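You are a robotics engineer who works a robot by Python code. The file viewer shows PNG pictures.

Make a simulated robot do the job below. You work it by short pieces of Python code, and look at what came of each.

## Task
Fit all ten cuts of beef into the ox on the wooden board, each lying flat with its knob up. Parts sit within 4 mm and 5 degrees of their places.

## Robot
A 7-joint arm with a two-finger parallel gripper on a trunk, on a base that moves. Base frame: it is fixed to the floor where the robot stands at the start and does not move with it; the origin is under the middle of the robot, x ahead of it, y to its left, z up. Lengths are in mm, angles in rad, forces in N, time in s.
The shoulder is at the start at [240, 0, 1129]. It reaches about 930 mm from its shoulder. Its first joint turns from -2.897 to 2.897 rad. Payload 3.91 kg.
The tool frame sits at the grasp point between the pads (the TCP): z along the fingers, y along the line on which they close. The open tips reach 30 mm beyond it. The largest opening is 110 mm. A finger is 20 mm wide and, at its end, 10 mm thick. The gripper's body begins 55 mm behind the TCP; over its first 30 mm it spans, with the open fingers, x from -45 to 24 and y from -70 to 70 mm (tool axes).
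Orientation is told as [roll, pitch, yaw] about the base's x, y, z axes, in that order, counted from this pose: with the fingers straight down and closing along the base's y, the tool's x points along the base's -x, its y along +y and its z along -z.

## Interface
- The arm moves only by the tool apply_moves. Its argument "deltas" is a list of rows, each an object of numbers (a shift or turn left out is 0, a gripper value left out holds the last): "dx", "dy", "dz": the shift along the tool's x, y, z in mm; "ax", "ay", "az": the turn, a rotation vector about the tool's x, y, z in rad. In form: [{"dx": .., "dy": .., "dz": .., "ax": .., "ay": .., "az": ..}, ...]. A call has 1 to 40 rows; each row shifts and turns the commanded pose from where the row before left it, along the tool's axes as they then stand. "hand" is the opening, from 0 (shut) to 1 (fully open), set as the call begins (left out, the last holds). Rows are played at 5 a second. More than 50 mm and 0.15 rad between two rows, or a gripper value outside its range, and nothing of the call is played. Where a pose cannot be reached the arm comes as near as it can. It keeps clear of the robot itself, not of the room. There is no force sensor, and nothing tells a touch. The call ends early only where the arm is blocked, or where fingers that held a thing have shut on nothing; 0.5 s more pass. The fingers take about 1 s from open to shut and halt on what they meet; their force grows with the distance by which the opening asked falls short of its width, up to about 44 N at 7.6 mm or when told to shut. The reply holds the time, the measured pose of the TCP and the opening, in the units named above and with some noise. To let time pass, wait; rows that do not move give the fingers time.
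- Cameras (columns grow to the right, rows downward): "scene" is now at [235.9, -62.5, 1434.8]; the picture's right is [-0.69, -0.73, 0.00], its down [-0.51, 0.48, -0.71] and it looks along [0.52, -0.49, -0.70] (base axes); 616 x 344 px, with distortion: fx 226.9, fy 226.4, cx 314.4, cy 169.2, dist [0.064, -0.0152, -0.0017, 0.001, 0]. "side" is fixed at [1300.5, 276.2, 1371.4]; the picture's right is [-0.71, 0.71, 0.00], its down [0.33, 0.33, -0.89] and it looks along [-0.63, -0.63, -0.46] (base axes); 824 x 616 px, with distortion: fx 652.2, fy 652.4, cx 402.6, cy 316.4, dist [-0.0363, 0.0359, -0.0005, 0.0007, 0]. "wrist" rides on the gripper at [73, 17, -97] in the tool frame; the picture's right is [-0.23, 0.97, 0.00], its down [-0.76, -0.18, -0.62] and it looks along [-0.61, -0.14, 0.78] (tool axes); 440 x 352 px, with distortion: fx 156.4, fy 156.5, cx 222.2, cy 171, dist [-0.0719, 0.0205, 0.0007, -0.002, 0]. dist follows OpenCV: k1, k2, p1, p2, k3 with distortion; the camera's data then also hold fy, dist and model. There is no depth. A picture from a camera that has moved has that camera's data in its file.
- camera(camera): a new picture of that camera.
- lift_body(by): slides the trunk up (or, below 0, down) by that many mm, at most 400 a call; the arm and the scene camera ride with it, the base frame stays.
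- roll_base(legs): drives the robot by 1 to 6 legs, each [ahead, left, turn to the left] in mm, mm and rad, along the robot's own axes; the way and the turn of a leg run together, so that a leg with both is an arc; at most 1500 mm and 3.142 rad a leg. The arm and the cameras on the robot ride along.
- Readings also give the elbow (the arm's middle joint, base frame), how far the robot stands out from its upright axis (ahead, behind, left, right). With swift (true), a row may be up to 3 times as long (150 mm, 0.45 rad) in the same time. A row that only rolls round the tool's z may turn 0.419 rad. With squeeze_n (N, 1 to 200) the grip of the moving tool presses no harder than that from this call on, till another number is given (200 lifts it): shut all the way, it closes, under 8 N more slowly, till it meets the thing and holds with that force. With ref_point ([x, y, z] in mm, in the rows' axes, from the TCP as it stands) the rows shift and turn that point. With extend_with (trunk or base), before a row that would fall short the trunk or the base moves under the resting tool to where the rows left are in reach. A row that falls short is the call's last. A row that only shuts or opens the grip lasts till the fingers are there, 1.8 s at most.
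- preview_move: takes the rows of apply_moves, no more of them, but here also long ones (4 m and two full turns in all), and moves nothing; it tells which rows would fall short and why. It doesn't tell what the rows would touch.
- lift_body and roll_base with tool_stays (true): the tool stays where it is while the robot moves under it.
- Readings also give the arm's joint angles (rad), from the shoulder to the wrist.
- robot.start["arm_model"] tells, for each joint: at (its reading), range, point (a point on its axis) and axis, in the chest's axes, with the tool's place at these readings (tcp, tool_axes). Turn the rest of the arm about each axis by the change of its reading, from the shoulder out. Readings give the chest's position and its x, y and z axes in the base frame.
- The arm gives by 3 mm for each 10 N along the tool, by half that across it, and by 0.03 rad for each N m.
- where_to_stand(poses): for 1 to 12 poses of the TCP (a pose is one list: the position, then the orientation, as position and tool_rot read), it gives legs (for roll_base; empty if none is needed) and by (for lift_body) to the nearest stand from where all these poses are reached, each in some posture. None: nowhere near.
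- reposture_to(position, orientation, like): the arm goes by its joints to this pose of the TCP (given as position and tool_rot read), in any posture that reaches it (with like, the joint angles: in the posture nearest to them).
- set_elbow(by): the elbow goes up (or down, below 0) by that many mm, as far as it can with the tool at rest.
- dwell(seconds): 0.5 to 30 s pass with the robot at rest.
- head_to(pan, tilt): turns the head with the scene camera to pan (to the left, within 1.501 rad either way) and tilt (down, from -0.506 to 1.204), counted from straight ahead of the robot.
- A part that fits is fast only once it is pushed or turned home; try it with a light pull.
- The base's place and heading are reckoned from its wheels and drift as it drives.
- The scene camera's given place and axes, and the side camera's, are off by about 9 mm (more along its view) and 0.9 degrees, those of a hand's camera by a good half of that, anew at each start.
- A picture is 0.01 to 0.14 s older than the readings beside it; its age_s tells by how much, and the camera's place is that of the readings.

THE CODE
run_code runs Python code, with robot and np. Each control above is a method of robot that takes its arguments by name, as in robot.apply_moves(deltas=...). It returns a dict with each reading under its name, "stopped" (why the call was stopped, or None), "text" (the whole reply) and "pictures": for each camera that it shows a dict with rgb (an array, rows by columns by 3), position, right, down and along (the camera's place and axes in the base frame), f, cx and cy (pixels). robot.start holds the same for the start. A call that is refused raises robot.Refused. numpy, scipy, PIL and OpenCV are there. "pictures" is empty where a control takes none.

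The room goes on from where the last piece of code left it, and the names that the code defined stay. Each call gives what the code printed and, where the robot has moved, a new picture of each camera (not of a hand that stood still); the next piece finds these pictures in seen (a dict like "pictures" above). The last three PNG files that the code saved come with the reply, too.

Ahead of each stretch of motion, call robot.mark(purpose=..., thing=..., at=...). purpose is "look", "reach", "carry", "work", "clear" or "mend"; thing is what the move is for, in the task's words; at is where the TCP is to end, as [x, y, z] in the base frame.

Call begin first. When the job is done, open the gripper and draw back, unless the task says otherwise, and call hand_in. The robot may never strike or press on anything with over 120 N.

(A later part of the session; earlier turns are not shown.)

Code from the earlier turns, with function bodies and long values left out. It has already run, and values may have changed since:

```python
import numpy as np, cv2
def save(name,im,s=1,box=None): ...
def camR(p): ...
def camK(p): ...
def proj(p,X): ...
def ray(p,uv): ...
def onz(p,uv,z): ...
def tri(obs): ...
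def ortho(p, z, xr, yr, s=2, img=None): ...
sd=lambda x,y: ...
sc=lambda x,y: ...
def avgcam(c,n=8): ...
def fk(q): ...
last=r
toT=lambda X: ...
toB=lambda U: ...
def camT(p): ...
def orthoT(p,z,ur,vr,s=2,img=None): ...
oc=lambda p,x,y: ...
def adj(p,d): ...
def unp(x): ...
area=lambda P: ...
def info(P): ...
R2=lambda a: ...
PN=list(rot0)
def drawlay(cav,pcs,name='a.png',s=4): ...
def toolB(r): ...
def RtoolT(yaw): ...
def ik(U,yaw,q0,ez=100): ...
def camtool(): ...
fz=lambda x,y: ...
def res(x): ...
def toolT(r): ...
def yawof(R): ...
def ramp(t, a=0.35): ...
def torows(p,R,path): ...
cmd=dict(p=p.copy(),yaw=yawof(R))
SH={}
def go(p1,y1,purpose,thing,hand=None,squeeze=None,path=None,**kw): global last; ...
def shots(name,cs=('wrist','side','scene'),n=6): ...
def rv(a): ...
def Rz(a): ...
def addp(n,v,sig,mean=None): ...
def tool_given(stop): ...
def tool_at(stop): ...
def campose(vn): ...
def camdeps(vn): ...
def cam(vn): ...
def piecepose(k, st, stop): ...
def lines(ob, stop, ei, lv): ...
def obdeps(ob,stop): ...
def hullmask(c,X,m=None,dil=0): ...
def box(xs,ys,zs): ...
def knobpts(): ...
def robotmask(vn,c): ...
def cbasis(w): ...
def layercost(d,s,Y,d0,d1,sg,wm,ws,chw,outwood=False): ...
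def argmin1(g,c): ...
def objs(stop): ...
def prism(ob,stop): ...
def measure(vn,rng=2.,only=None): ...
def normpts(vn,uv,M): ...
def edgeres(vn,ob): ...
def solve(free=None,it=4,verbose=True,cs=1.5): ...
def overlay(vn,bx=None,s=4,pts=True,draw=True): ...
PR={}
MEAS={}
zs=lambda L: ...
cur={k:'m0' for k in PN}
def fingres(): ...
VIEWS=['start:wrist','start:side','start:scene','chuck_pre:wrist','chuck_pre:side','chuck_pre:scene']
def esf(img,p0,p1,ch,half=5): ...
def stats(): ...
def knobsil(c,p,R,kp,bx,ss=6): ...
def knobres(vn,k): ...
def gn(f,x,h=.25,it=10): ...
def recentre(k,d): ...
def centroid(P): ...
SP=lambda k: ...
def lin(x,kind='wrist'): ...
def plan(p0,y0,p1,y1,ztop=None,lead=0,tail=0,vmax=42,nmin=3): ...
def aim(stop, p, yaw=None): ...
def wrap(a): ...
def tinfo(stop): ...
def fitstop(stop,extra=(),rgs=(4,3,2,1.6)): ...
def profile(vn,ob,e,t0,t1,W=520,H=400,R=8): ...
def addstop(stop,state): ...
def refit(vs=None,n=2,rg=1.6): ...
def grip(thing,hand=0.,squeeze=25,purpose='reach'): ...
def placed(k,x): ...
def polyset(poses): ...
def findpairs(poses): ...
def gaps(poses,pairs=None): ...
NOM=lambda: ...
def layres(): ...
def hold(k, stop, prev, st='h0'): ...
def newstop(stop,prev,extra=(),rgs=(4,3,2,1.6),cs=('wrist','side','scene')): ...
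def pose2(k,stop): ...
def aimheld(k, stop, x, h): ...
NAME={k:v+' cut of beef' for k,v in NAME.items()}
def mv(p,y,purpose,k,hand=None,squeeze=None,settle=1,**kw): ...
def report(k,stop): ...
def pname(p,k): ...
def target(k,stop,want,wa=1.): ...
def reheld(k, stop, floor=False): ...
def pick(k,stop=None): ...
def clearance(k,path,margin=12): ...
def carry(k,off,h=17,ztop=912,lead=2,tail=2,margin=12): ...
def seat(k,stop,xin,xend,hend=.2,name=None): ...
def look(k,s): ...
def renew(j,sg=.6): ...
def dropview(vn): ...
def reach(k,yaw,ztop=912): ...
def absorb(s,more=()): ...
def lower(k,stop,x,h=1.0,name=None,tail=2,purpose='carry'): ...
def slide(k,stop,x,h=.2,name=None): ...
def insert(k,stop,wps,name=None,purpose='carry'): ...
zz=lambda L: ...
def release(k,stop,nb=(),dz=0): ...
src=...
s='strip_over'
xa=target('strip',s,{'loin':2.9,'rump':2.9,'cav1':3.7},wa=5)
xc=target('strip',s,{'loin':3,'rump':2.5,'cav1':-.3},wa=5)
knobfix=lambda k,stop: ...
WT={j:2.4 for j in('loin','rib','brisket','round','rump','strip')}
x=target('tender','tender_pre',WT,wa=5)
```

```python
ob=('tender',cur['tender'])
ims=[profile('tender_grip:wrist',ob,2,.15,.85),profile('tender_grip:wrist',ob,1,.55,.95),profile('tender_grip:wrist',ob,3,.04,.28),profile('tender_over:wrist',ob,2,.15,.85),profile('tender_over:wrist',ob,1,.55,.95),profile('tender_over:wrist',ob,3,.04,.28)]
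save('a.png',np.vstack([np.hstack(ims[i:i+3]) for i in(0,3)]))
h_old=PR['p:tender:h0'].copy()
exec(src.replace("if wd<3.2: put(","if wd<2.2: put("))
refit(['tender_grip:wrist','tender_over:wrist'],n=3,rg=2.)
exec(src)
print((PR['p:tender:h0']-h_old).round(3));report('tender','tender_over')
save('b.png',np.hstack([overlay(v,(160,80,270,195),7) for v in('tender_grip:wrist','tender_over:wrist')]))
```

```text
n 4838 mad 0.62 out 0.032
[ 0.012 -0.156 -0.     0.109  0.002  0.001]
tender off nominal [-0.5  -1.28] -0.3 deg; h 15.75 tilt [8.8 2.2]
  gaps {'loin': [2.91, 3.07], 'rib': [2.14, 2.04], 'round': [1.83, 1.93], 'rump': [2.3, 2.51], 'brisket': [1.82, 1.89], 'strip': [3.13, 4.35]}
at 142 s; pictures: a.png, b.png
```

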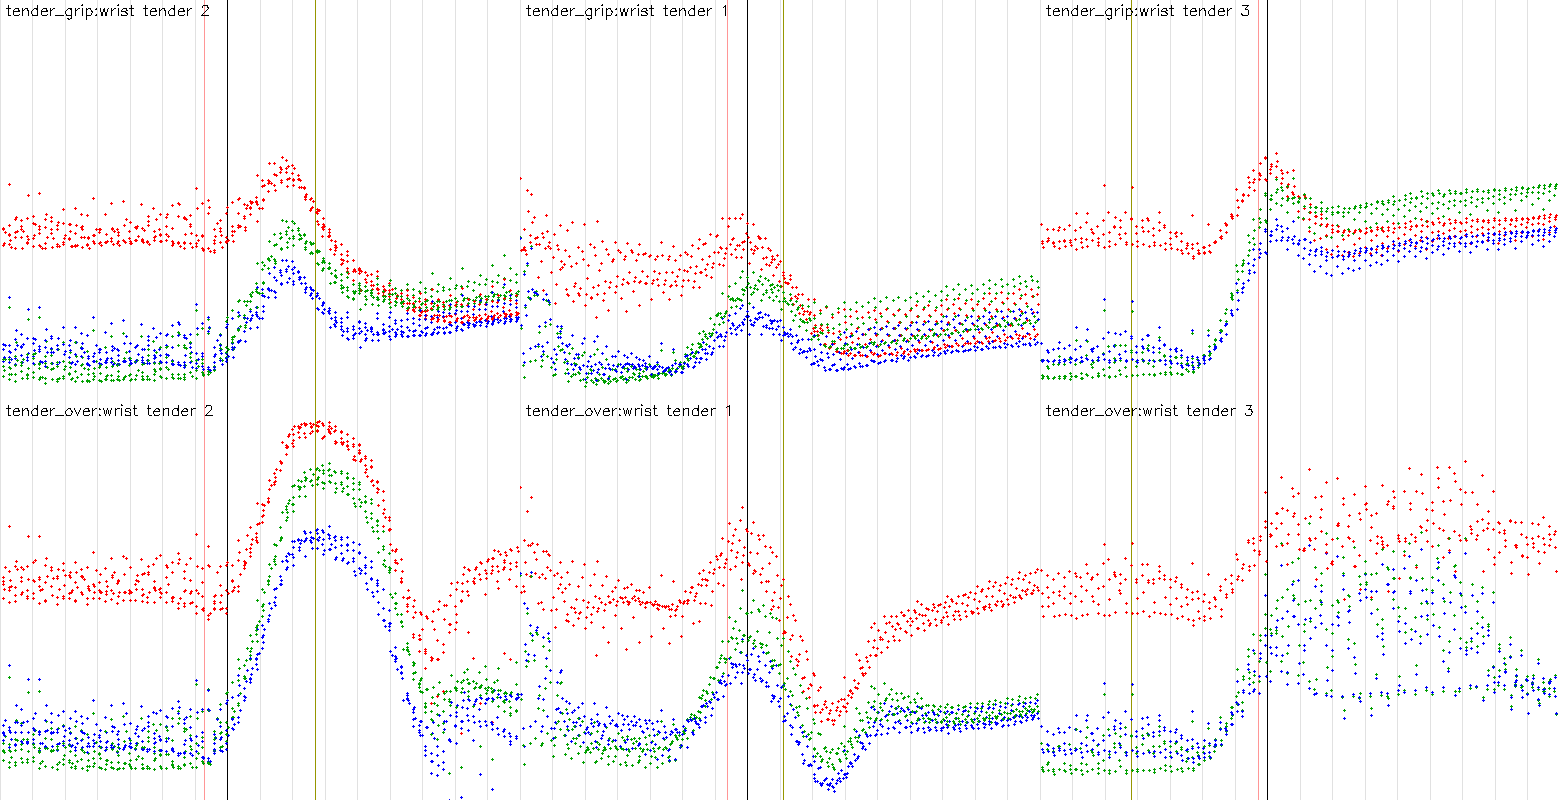

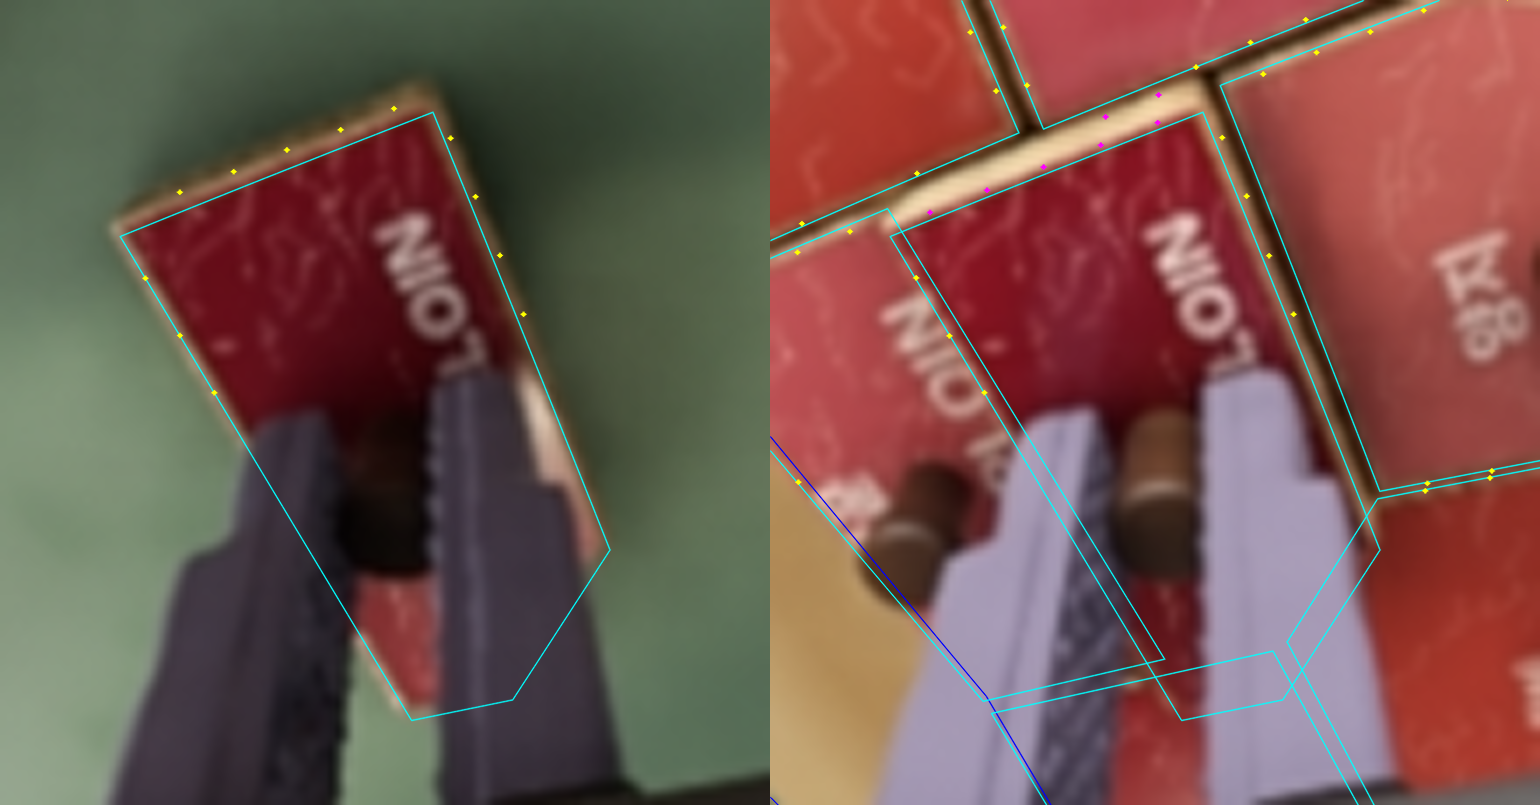

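```python
x=PR['p:tender:h0'];x[:2]+=R2(x[2])@[1.5,0]
MEAS.pop(('tender_grip:wrist',ob))
for i in range(3):
    measure('tender_over:wrist',1.2,only=['tender']);measure('tender_grip:wrist',1.2,only=['tender'])
    M=MEAS['tender_grip:wrist',ob];g=M['e']!=2;MEAS['tender_grip:wrist',ob]={k:v[g] for k,v in M.items()}
    solve(['p:tender:h0'],it=2,verbose=False)
print(PR['p:tender:h0'].round(3));report('tender','tender_over')
xa=target('tender','tender_over',WT,wa=5)
save('b.png',np.hstack([overlay(v,(160,80,270,195),7) for v in('tender_grip:wrist','tender_over:wrist')]))
```

```text
[ -0.04    0.349  -1.384 -34.681   0.003   0.003]
tender off nominal [ 0.88 -1.25] -0.39 deg; h 15.72 tilt [2.7 2.3]
  gaps {'loin': [4.28, 4.46], 'rib': [3.18, 3.14], 'round': [0.45, 0.58], 'rump': [0.88, 1.13], 'brisket': [1.8, 1.97], 'strip': [3.01, 4.38]}
target off nominal [-0.777 -0.354  0.   ] [[2.52, 2.59], [2.55, 2.28], [2.16, 2.15], [2.76, 2.86], [2.96, 2.68], [2.44, 3.19]]
at 142 s; pictures: b.png
```

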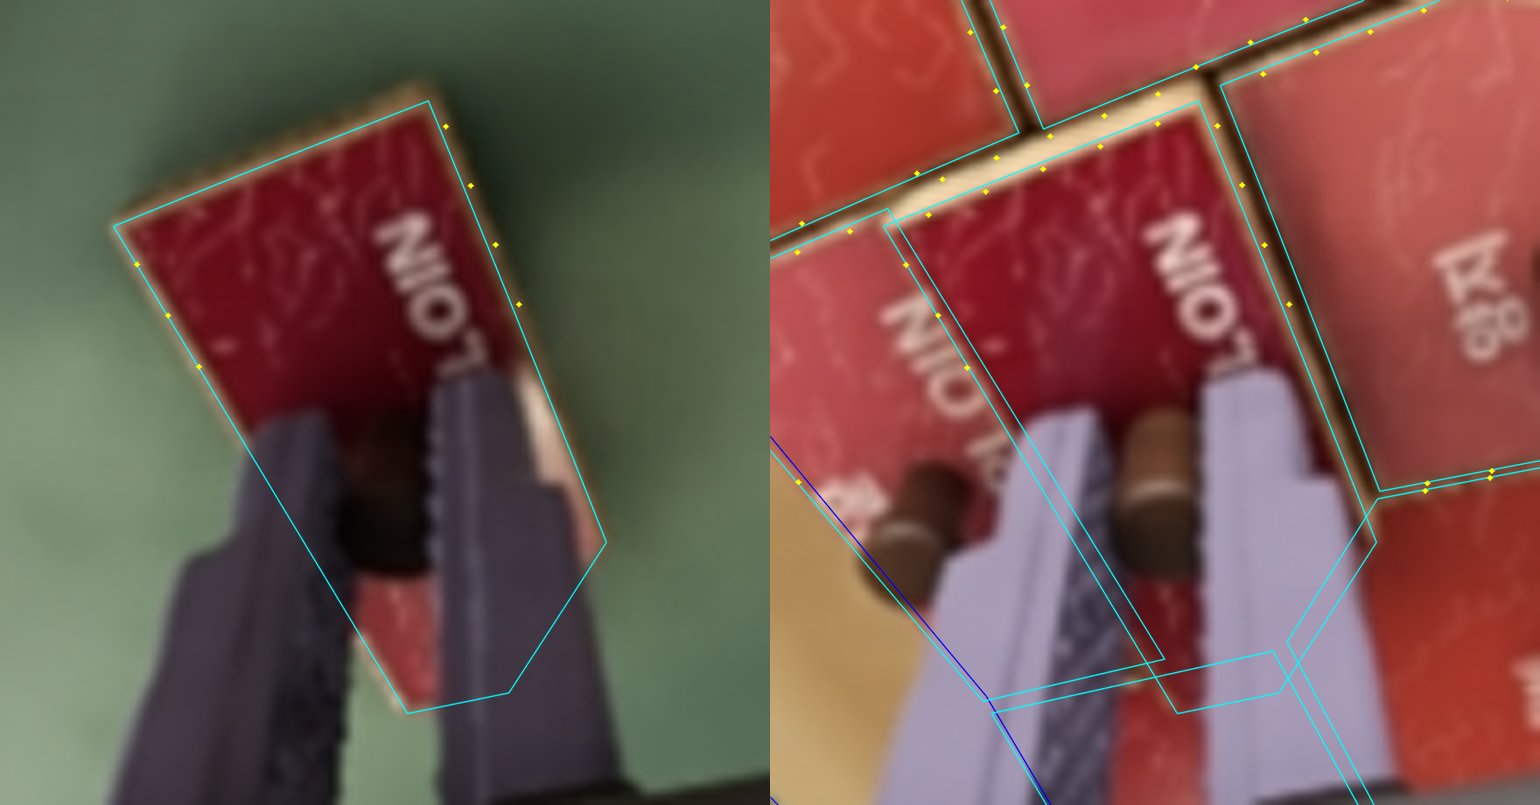

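```python
xb=xa+[-.35,-.1,0]
insert('tender','tender_over',[(xb,15.3),(xb,13.5),(xb,10.5),(xb,6.5),(xb,2.2),(xb,-.6)])
```

```text
rows [[-2.0, 0.8, -0.4], [-2.0, 0.8, -2.2], [-2.0, 0.8, -5.2], [-2.0, 0.8, -9.2], [-2.0, 0.8, -13.5], [-2.0, 0.8, -16.3]] 0.0072
rows 7 stopped None at [ 79.3  34.2 856.3] err [-0.57 -0.36  1.2 ] rot err [-1.5  3.3  1. ] w 13.4 q [-0.932, 1.538, 1.751, 2.229, 1.709, 1.452, 0.433] t 143.8
cam in tool [ 74.15  18.91 -96.99] [-2.8  0.4  2. ]
n 160 mad 0.68 out 0.0
tender_home tool [ 79.51  33.73 855.86] -cmd [-0.37 -0.87  0.76] [-0.4 -0.9  0.3] corr [-0.27  2.23  0.28] [ 0.7 -0.9 -2.1]
n 160 mad 0.6 out 0.0
tender_home tool [ 79.51  33.73 855.86] -cmd [-0.37 -0.87  0.76] [-0.4 -0.8  0.3] corr [-0.27  2.23  0.28] [ 0.7 -0.9 -2. ]
rib d [0.1 0.3 0.2 0.2 0.4 0.3 0.5 0.6 0.4 0.4 0.5 0.5]
round d [ 0.   0.1  0.1  0.1  0.1  0.1  0.1  0.1  0.1  0.1  0.2  0.   0.   0.   0.1  0.   0.   0.  -0.   0.1  0.1  0.2  0.2  0.5  0.5  0.5]
rump d [-0.2 -0.1 -0.1 -0.1  0.  -0.2 -0.2 -0.2 -0.3 -0.2 -0.1 -0.1 -0.1 -0.1 -0.1 -0.  -0.   0.   0.   0.1  0.5  0.4 -0.3 -0.2 -0.2 -0.2 -0.1 -0.1 -0.1 -0.   0.1  0.1  0.2
  0.3]
brisket d [-0.2 -0.2 -0.2 -0.1  0.1  0.2  0.1 -0.  -0.1 -0.2 -0.3 -0.2 -0.2  0.1  0.3  0.5  0.2  0.7  0.3 -0.   0.2  0.   0.1 -0.   0.1 -0.1 -0.1 -0.1]
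strip d [-0.1 -0.2 -0.2  0.1  0.2  0.2  0.2  0.2]
tender off nominal [-1.83 -0.56] -0.11 deg; h 0.35 tilt [1.  5.3]
  gaps {'loin': [1.5, 1.61], 'rib': [1.64, 1.44], 'round': [3.2, 3.24], 'rump': [3.75, 3.9], 'brisket': [2.66, 2.52], 'strip': [2.56, 3.5]}
in hand change [-0.112  0.124 -0.003  0.081 -0.002  0.003]
at 144 s; pictures: scene, wrist, side, a.png
```

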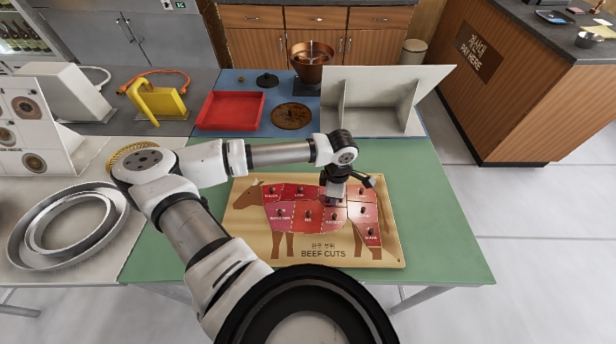

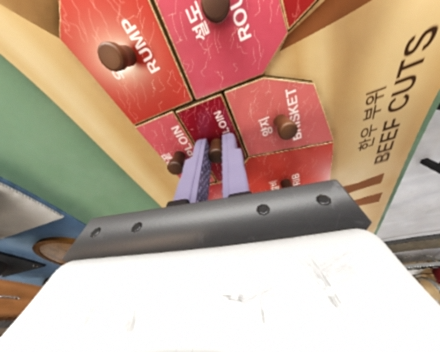

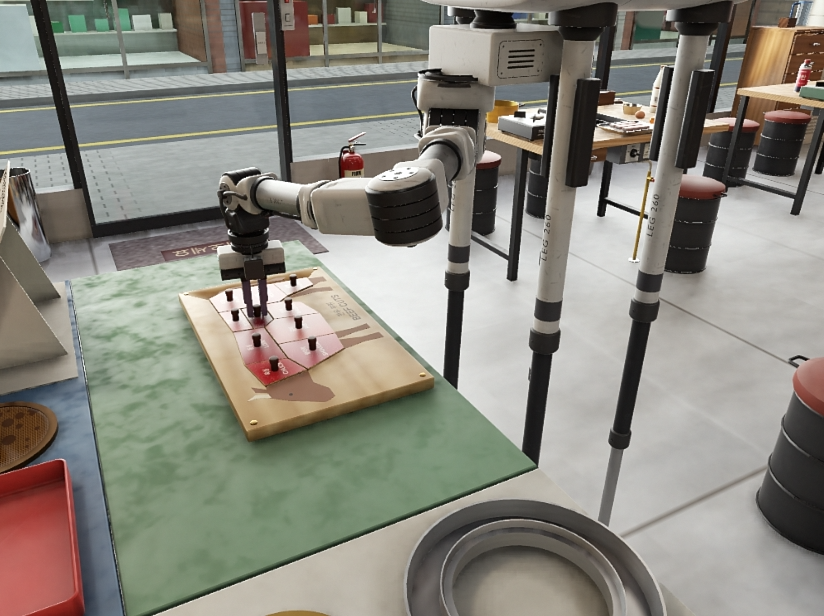

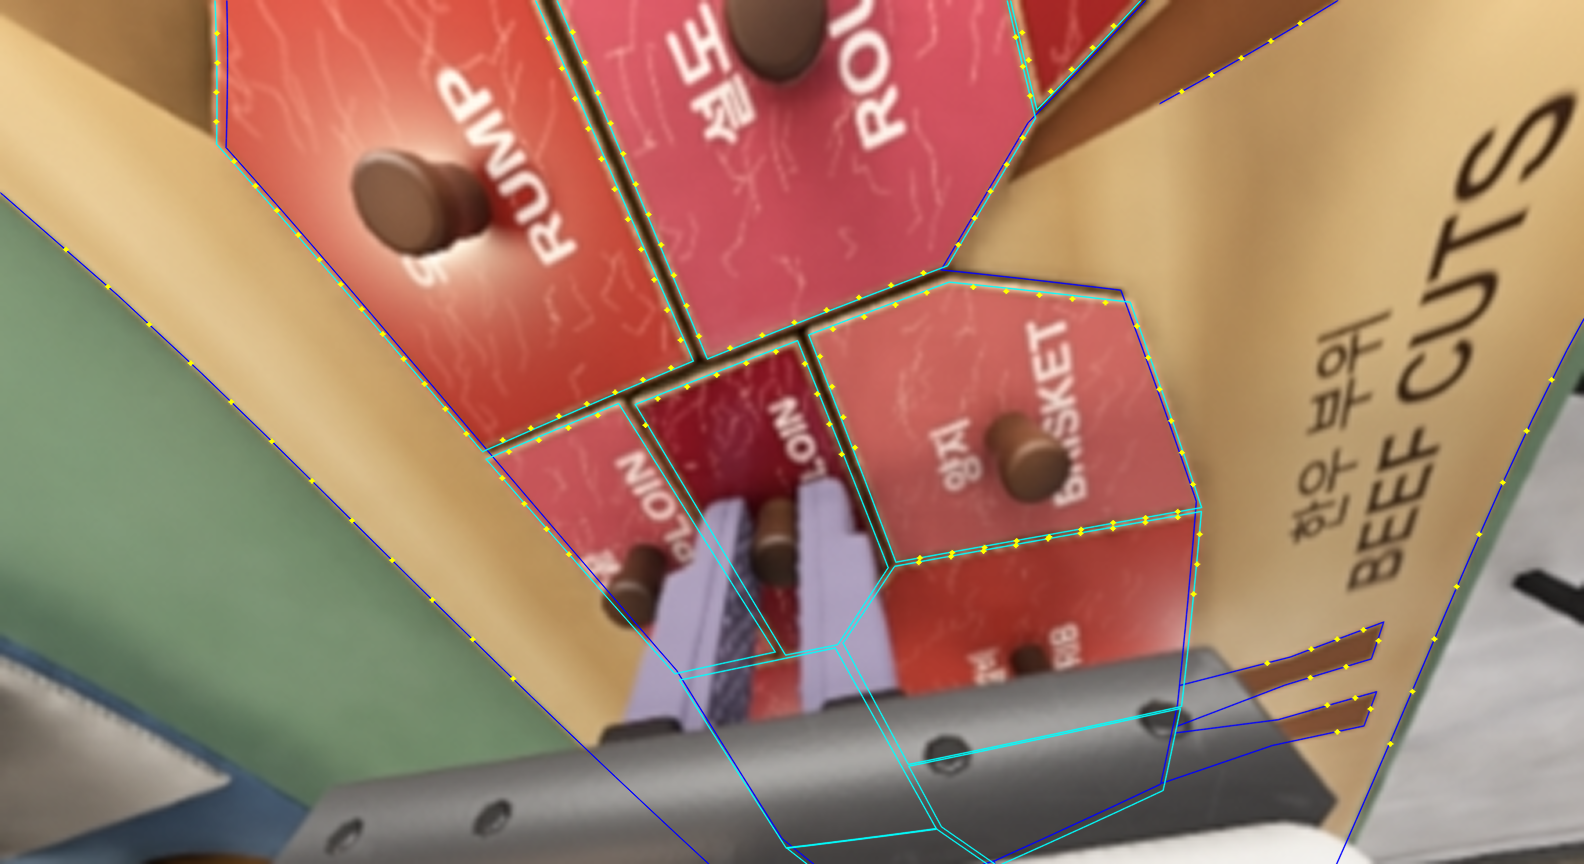

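```python
k='tender';x=pose2(k,'tender_home');addp('p:tender:b0',x,np.array([.6,.6,.015]));cur[k]='b0';dropview('tender_home:wrist')
grip(NAME[k],hand=0.24,squeeze=None,purpose='clear');assert last['width']>22
mv(cmd['p']+[0,0,40],cmd['yaw'],'clear',k,settle=0)
mv(cmd['p']+[0,0,135],cmd['yaw'],'clear',k,hand=1.0,nmin=6)
for j in PN: renew(j,1.)
newstop('end',None,rgs=(4,3,2));VIEWS+=['end:side'];refit(['end:wrist','end:side'],rg=2.)
for j in PN:
    d=pose2(j,'end')-PR['n:'+j];print(j,d[:2].round(1),'dist',np.hypot(*d[:2]).round(1),'deg',np.degrees(wrap(d[2])).round(1))
save('a.png',overlay('end:wrist',(60,0,400,230),4.5,pts=False));save('b.png',SH['end:side']['rgb'],7,(195,260,375,400))
```

```text
rows 1 stopped None at [ 79.3  34.3 856.3] err [-0.6  -0.27  1.2 ] rot err [-1.5  3.3  1. ] w 26.1 q [-0.932, 1.538, 1.751, 2.229, 1.709, 1.452, 0.431] t 144.6
rows 3 stopped None at [ 78.7  34.8 896.4] err [-1.16  0.19  1.3 ] rot err [0.2 1.  1. ] w 26.1 q [-0.939, 1.56, 1.658, 2.241, 1.635, 1.51, 0.435] t 145.7
rows 7 stopped None at [  79.4   33.7 1025.9] err [-0.52 -0.87 -4.2 ] rot err [ 2.  -0.3  2. ] w 109.7 q [-0.946, 1.721, 1.351, 2.208, 1.321, 1.655, 0.45] t 147.4
cam in tool [ 73.26  18.73 -98.64] [-0.7 -0.8 -2.3]
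n 155 mad 1.46 out 0.019
end tool [  79.12   33.11 1026.99] -cmd [-0.77 -1.49 -3.1 ] [ 1.2 -0.9  0.3] corr [0.38 1.86 0.01] [ 1.4 -0.7 -0.4]
n 5144 mad 0.62 out 0.028
chuck [-0.4  0.6] dist 0.7 deg -0.0
loin [-2.   0.1] dist 2.0 deg 0.1
blade [-0.  -0.2] dist 0.2 deg -0.0
rib [-0.9 -0.8] dist 1.2 deg -0.2
shank [-0.5  0.2] dist 0.5 deg -0.1
round [-0.4 -1.2] dist 1.3 deg -0.1
rump [ 0.2 -0. ] dist 0.2 deg -0.1
brisket [-1.8 -1.5] dist 2.3 deg -0.4
strip [0.3 1.3] dist 1.3 deg 0.3
tender [-1.6 -2.2] dist 2.7 deg -0.1
at 147 s; pictures: scene, wrist, side, a.png, b.png
```

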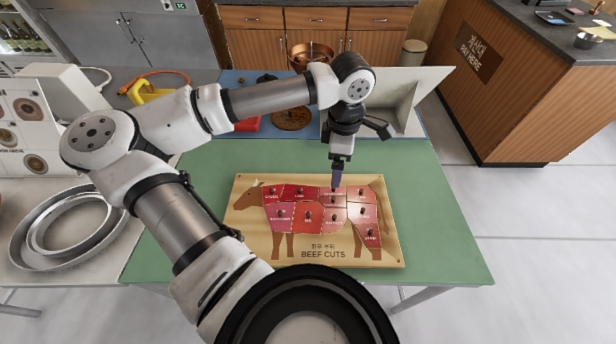

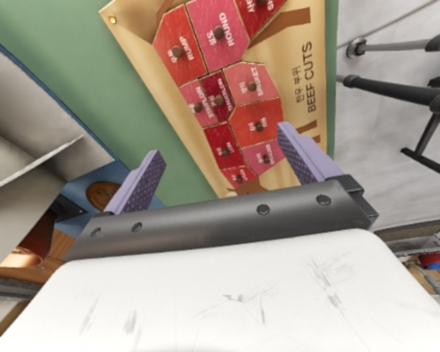

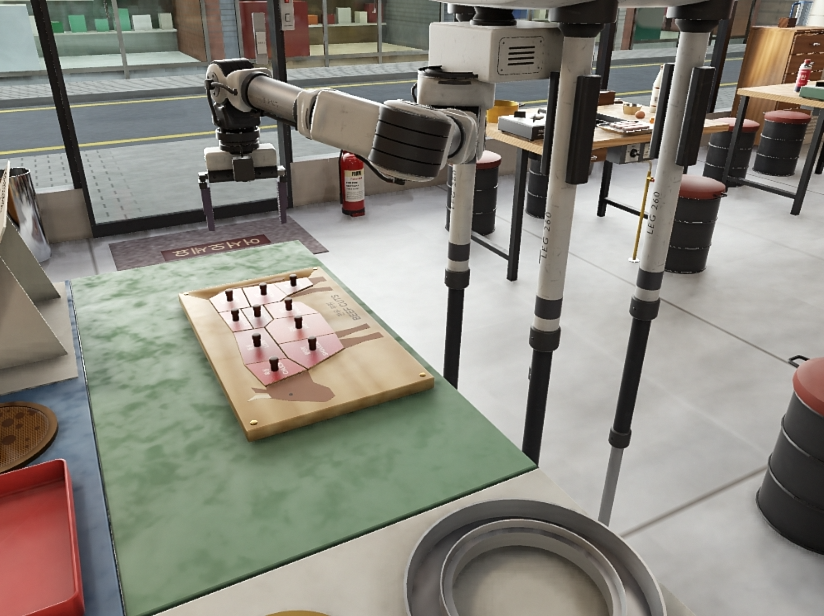

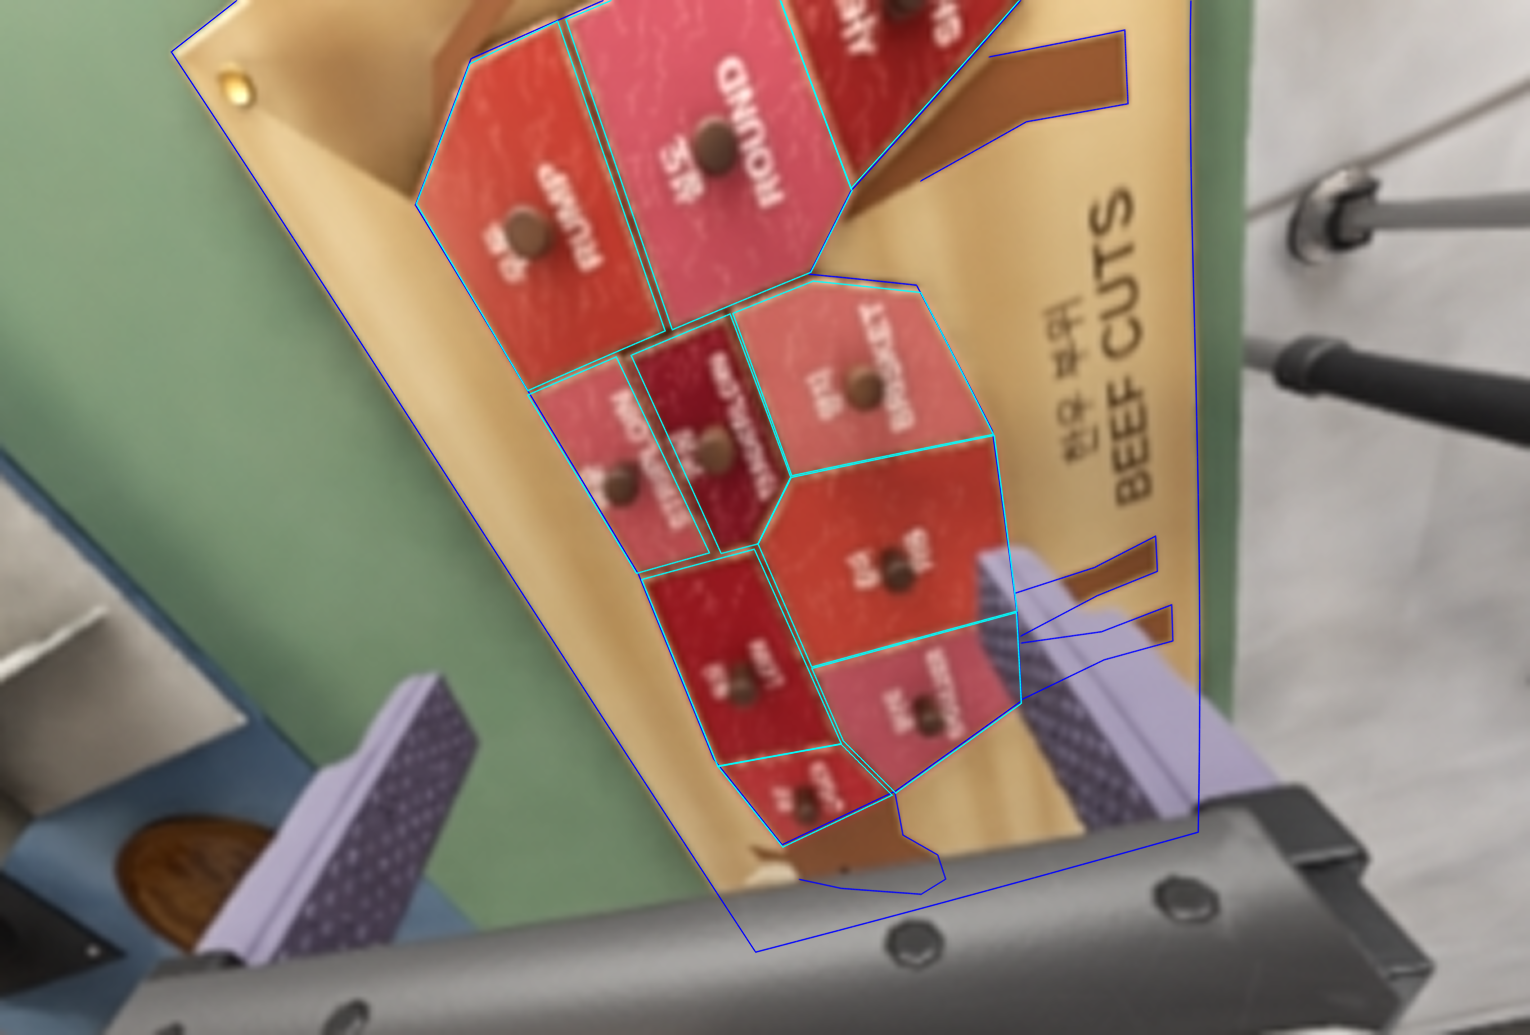

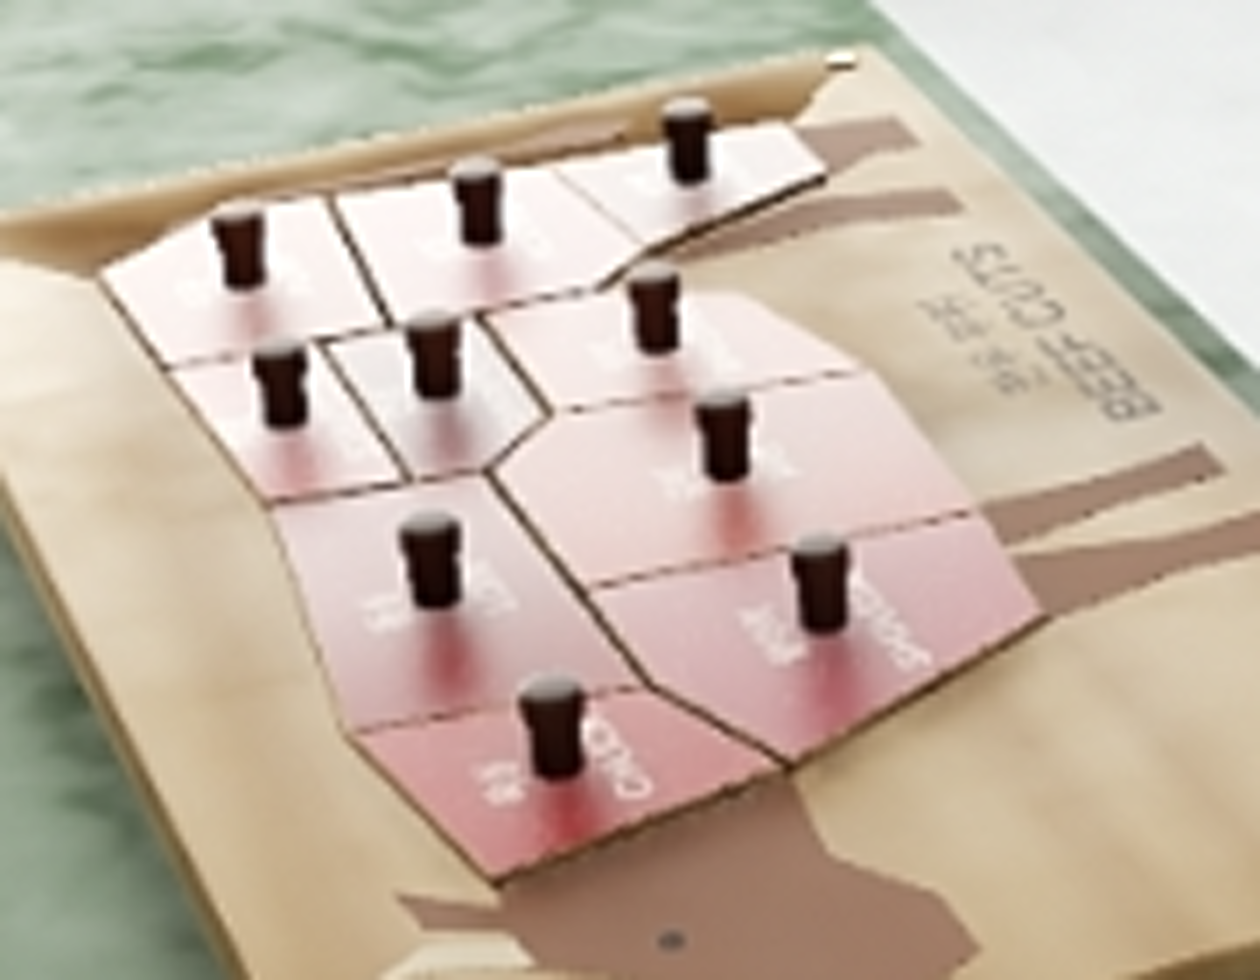

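```python
a=SH['start:side']['rgbf'];b=SH['end:side']['rgbf']
save('a.png',np.clip(128+(b-a)*2,0,255).astype(np.uint8),1.5)
```

```text
at 147 s; pictures: a.png
```

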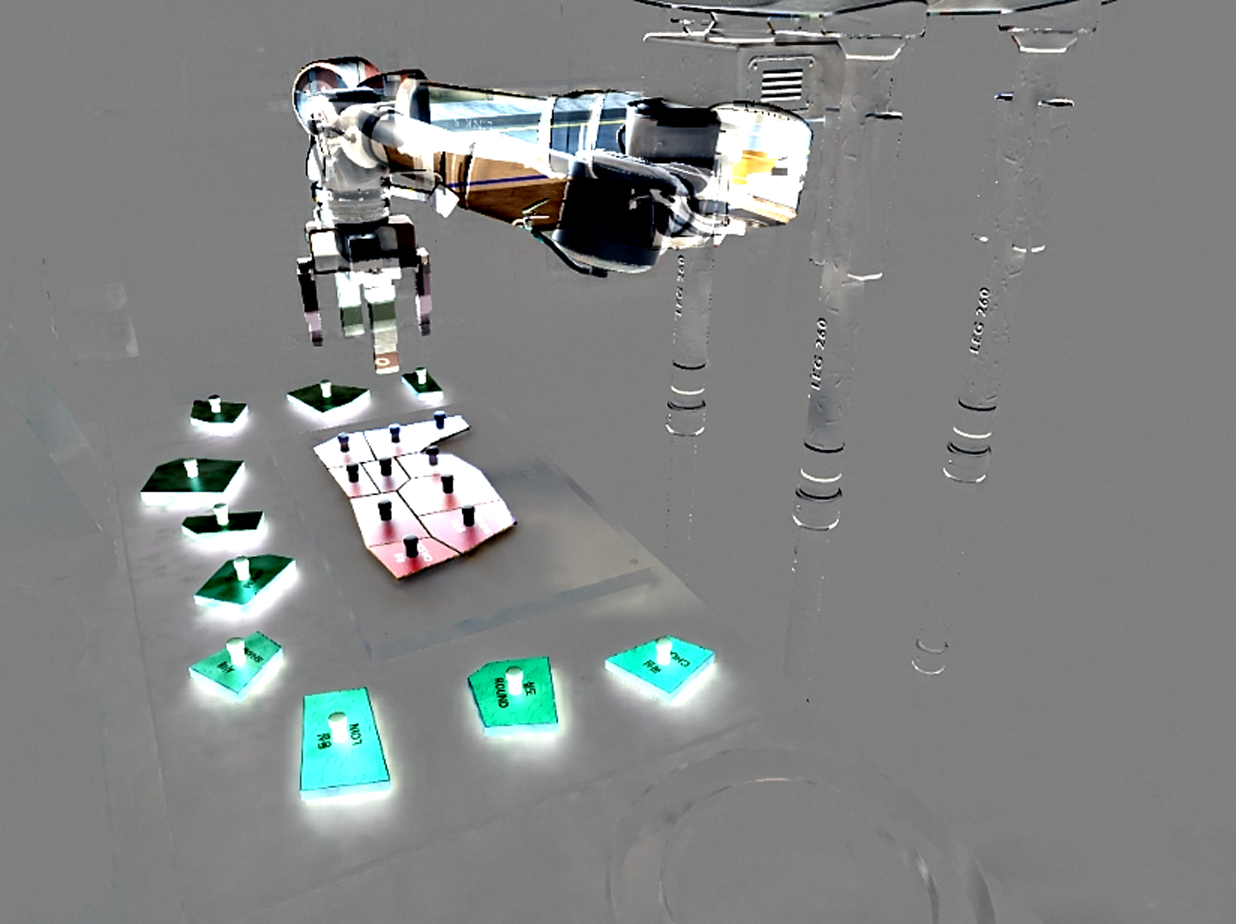

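Request:
hand_in()

```text
Handed in.
```

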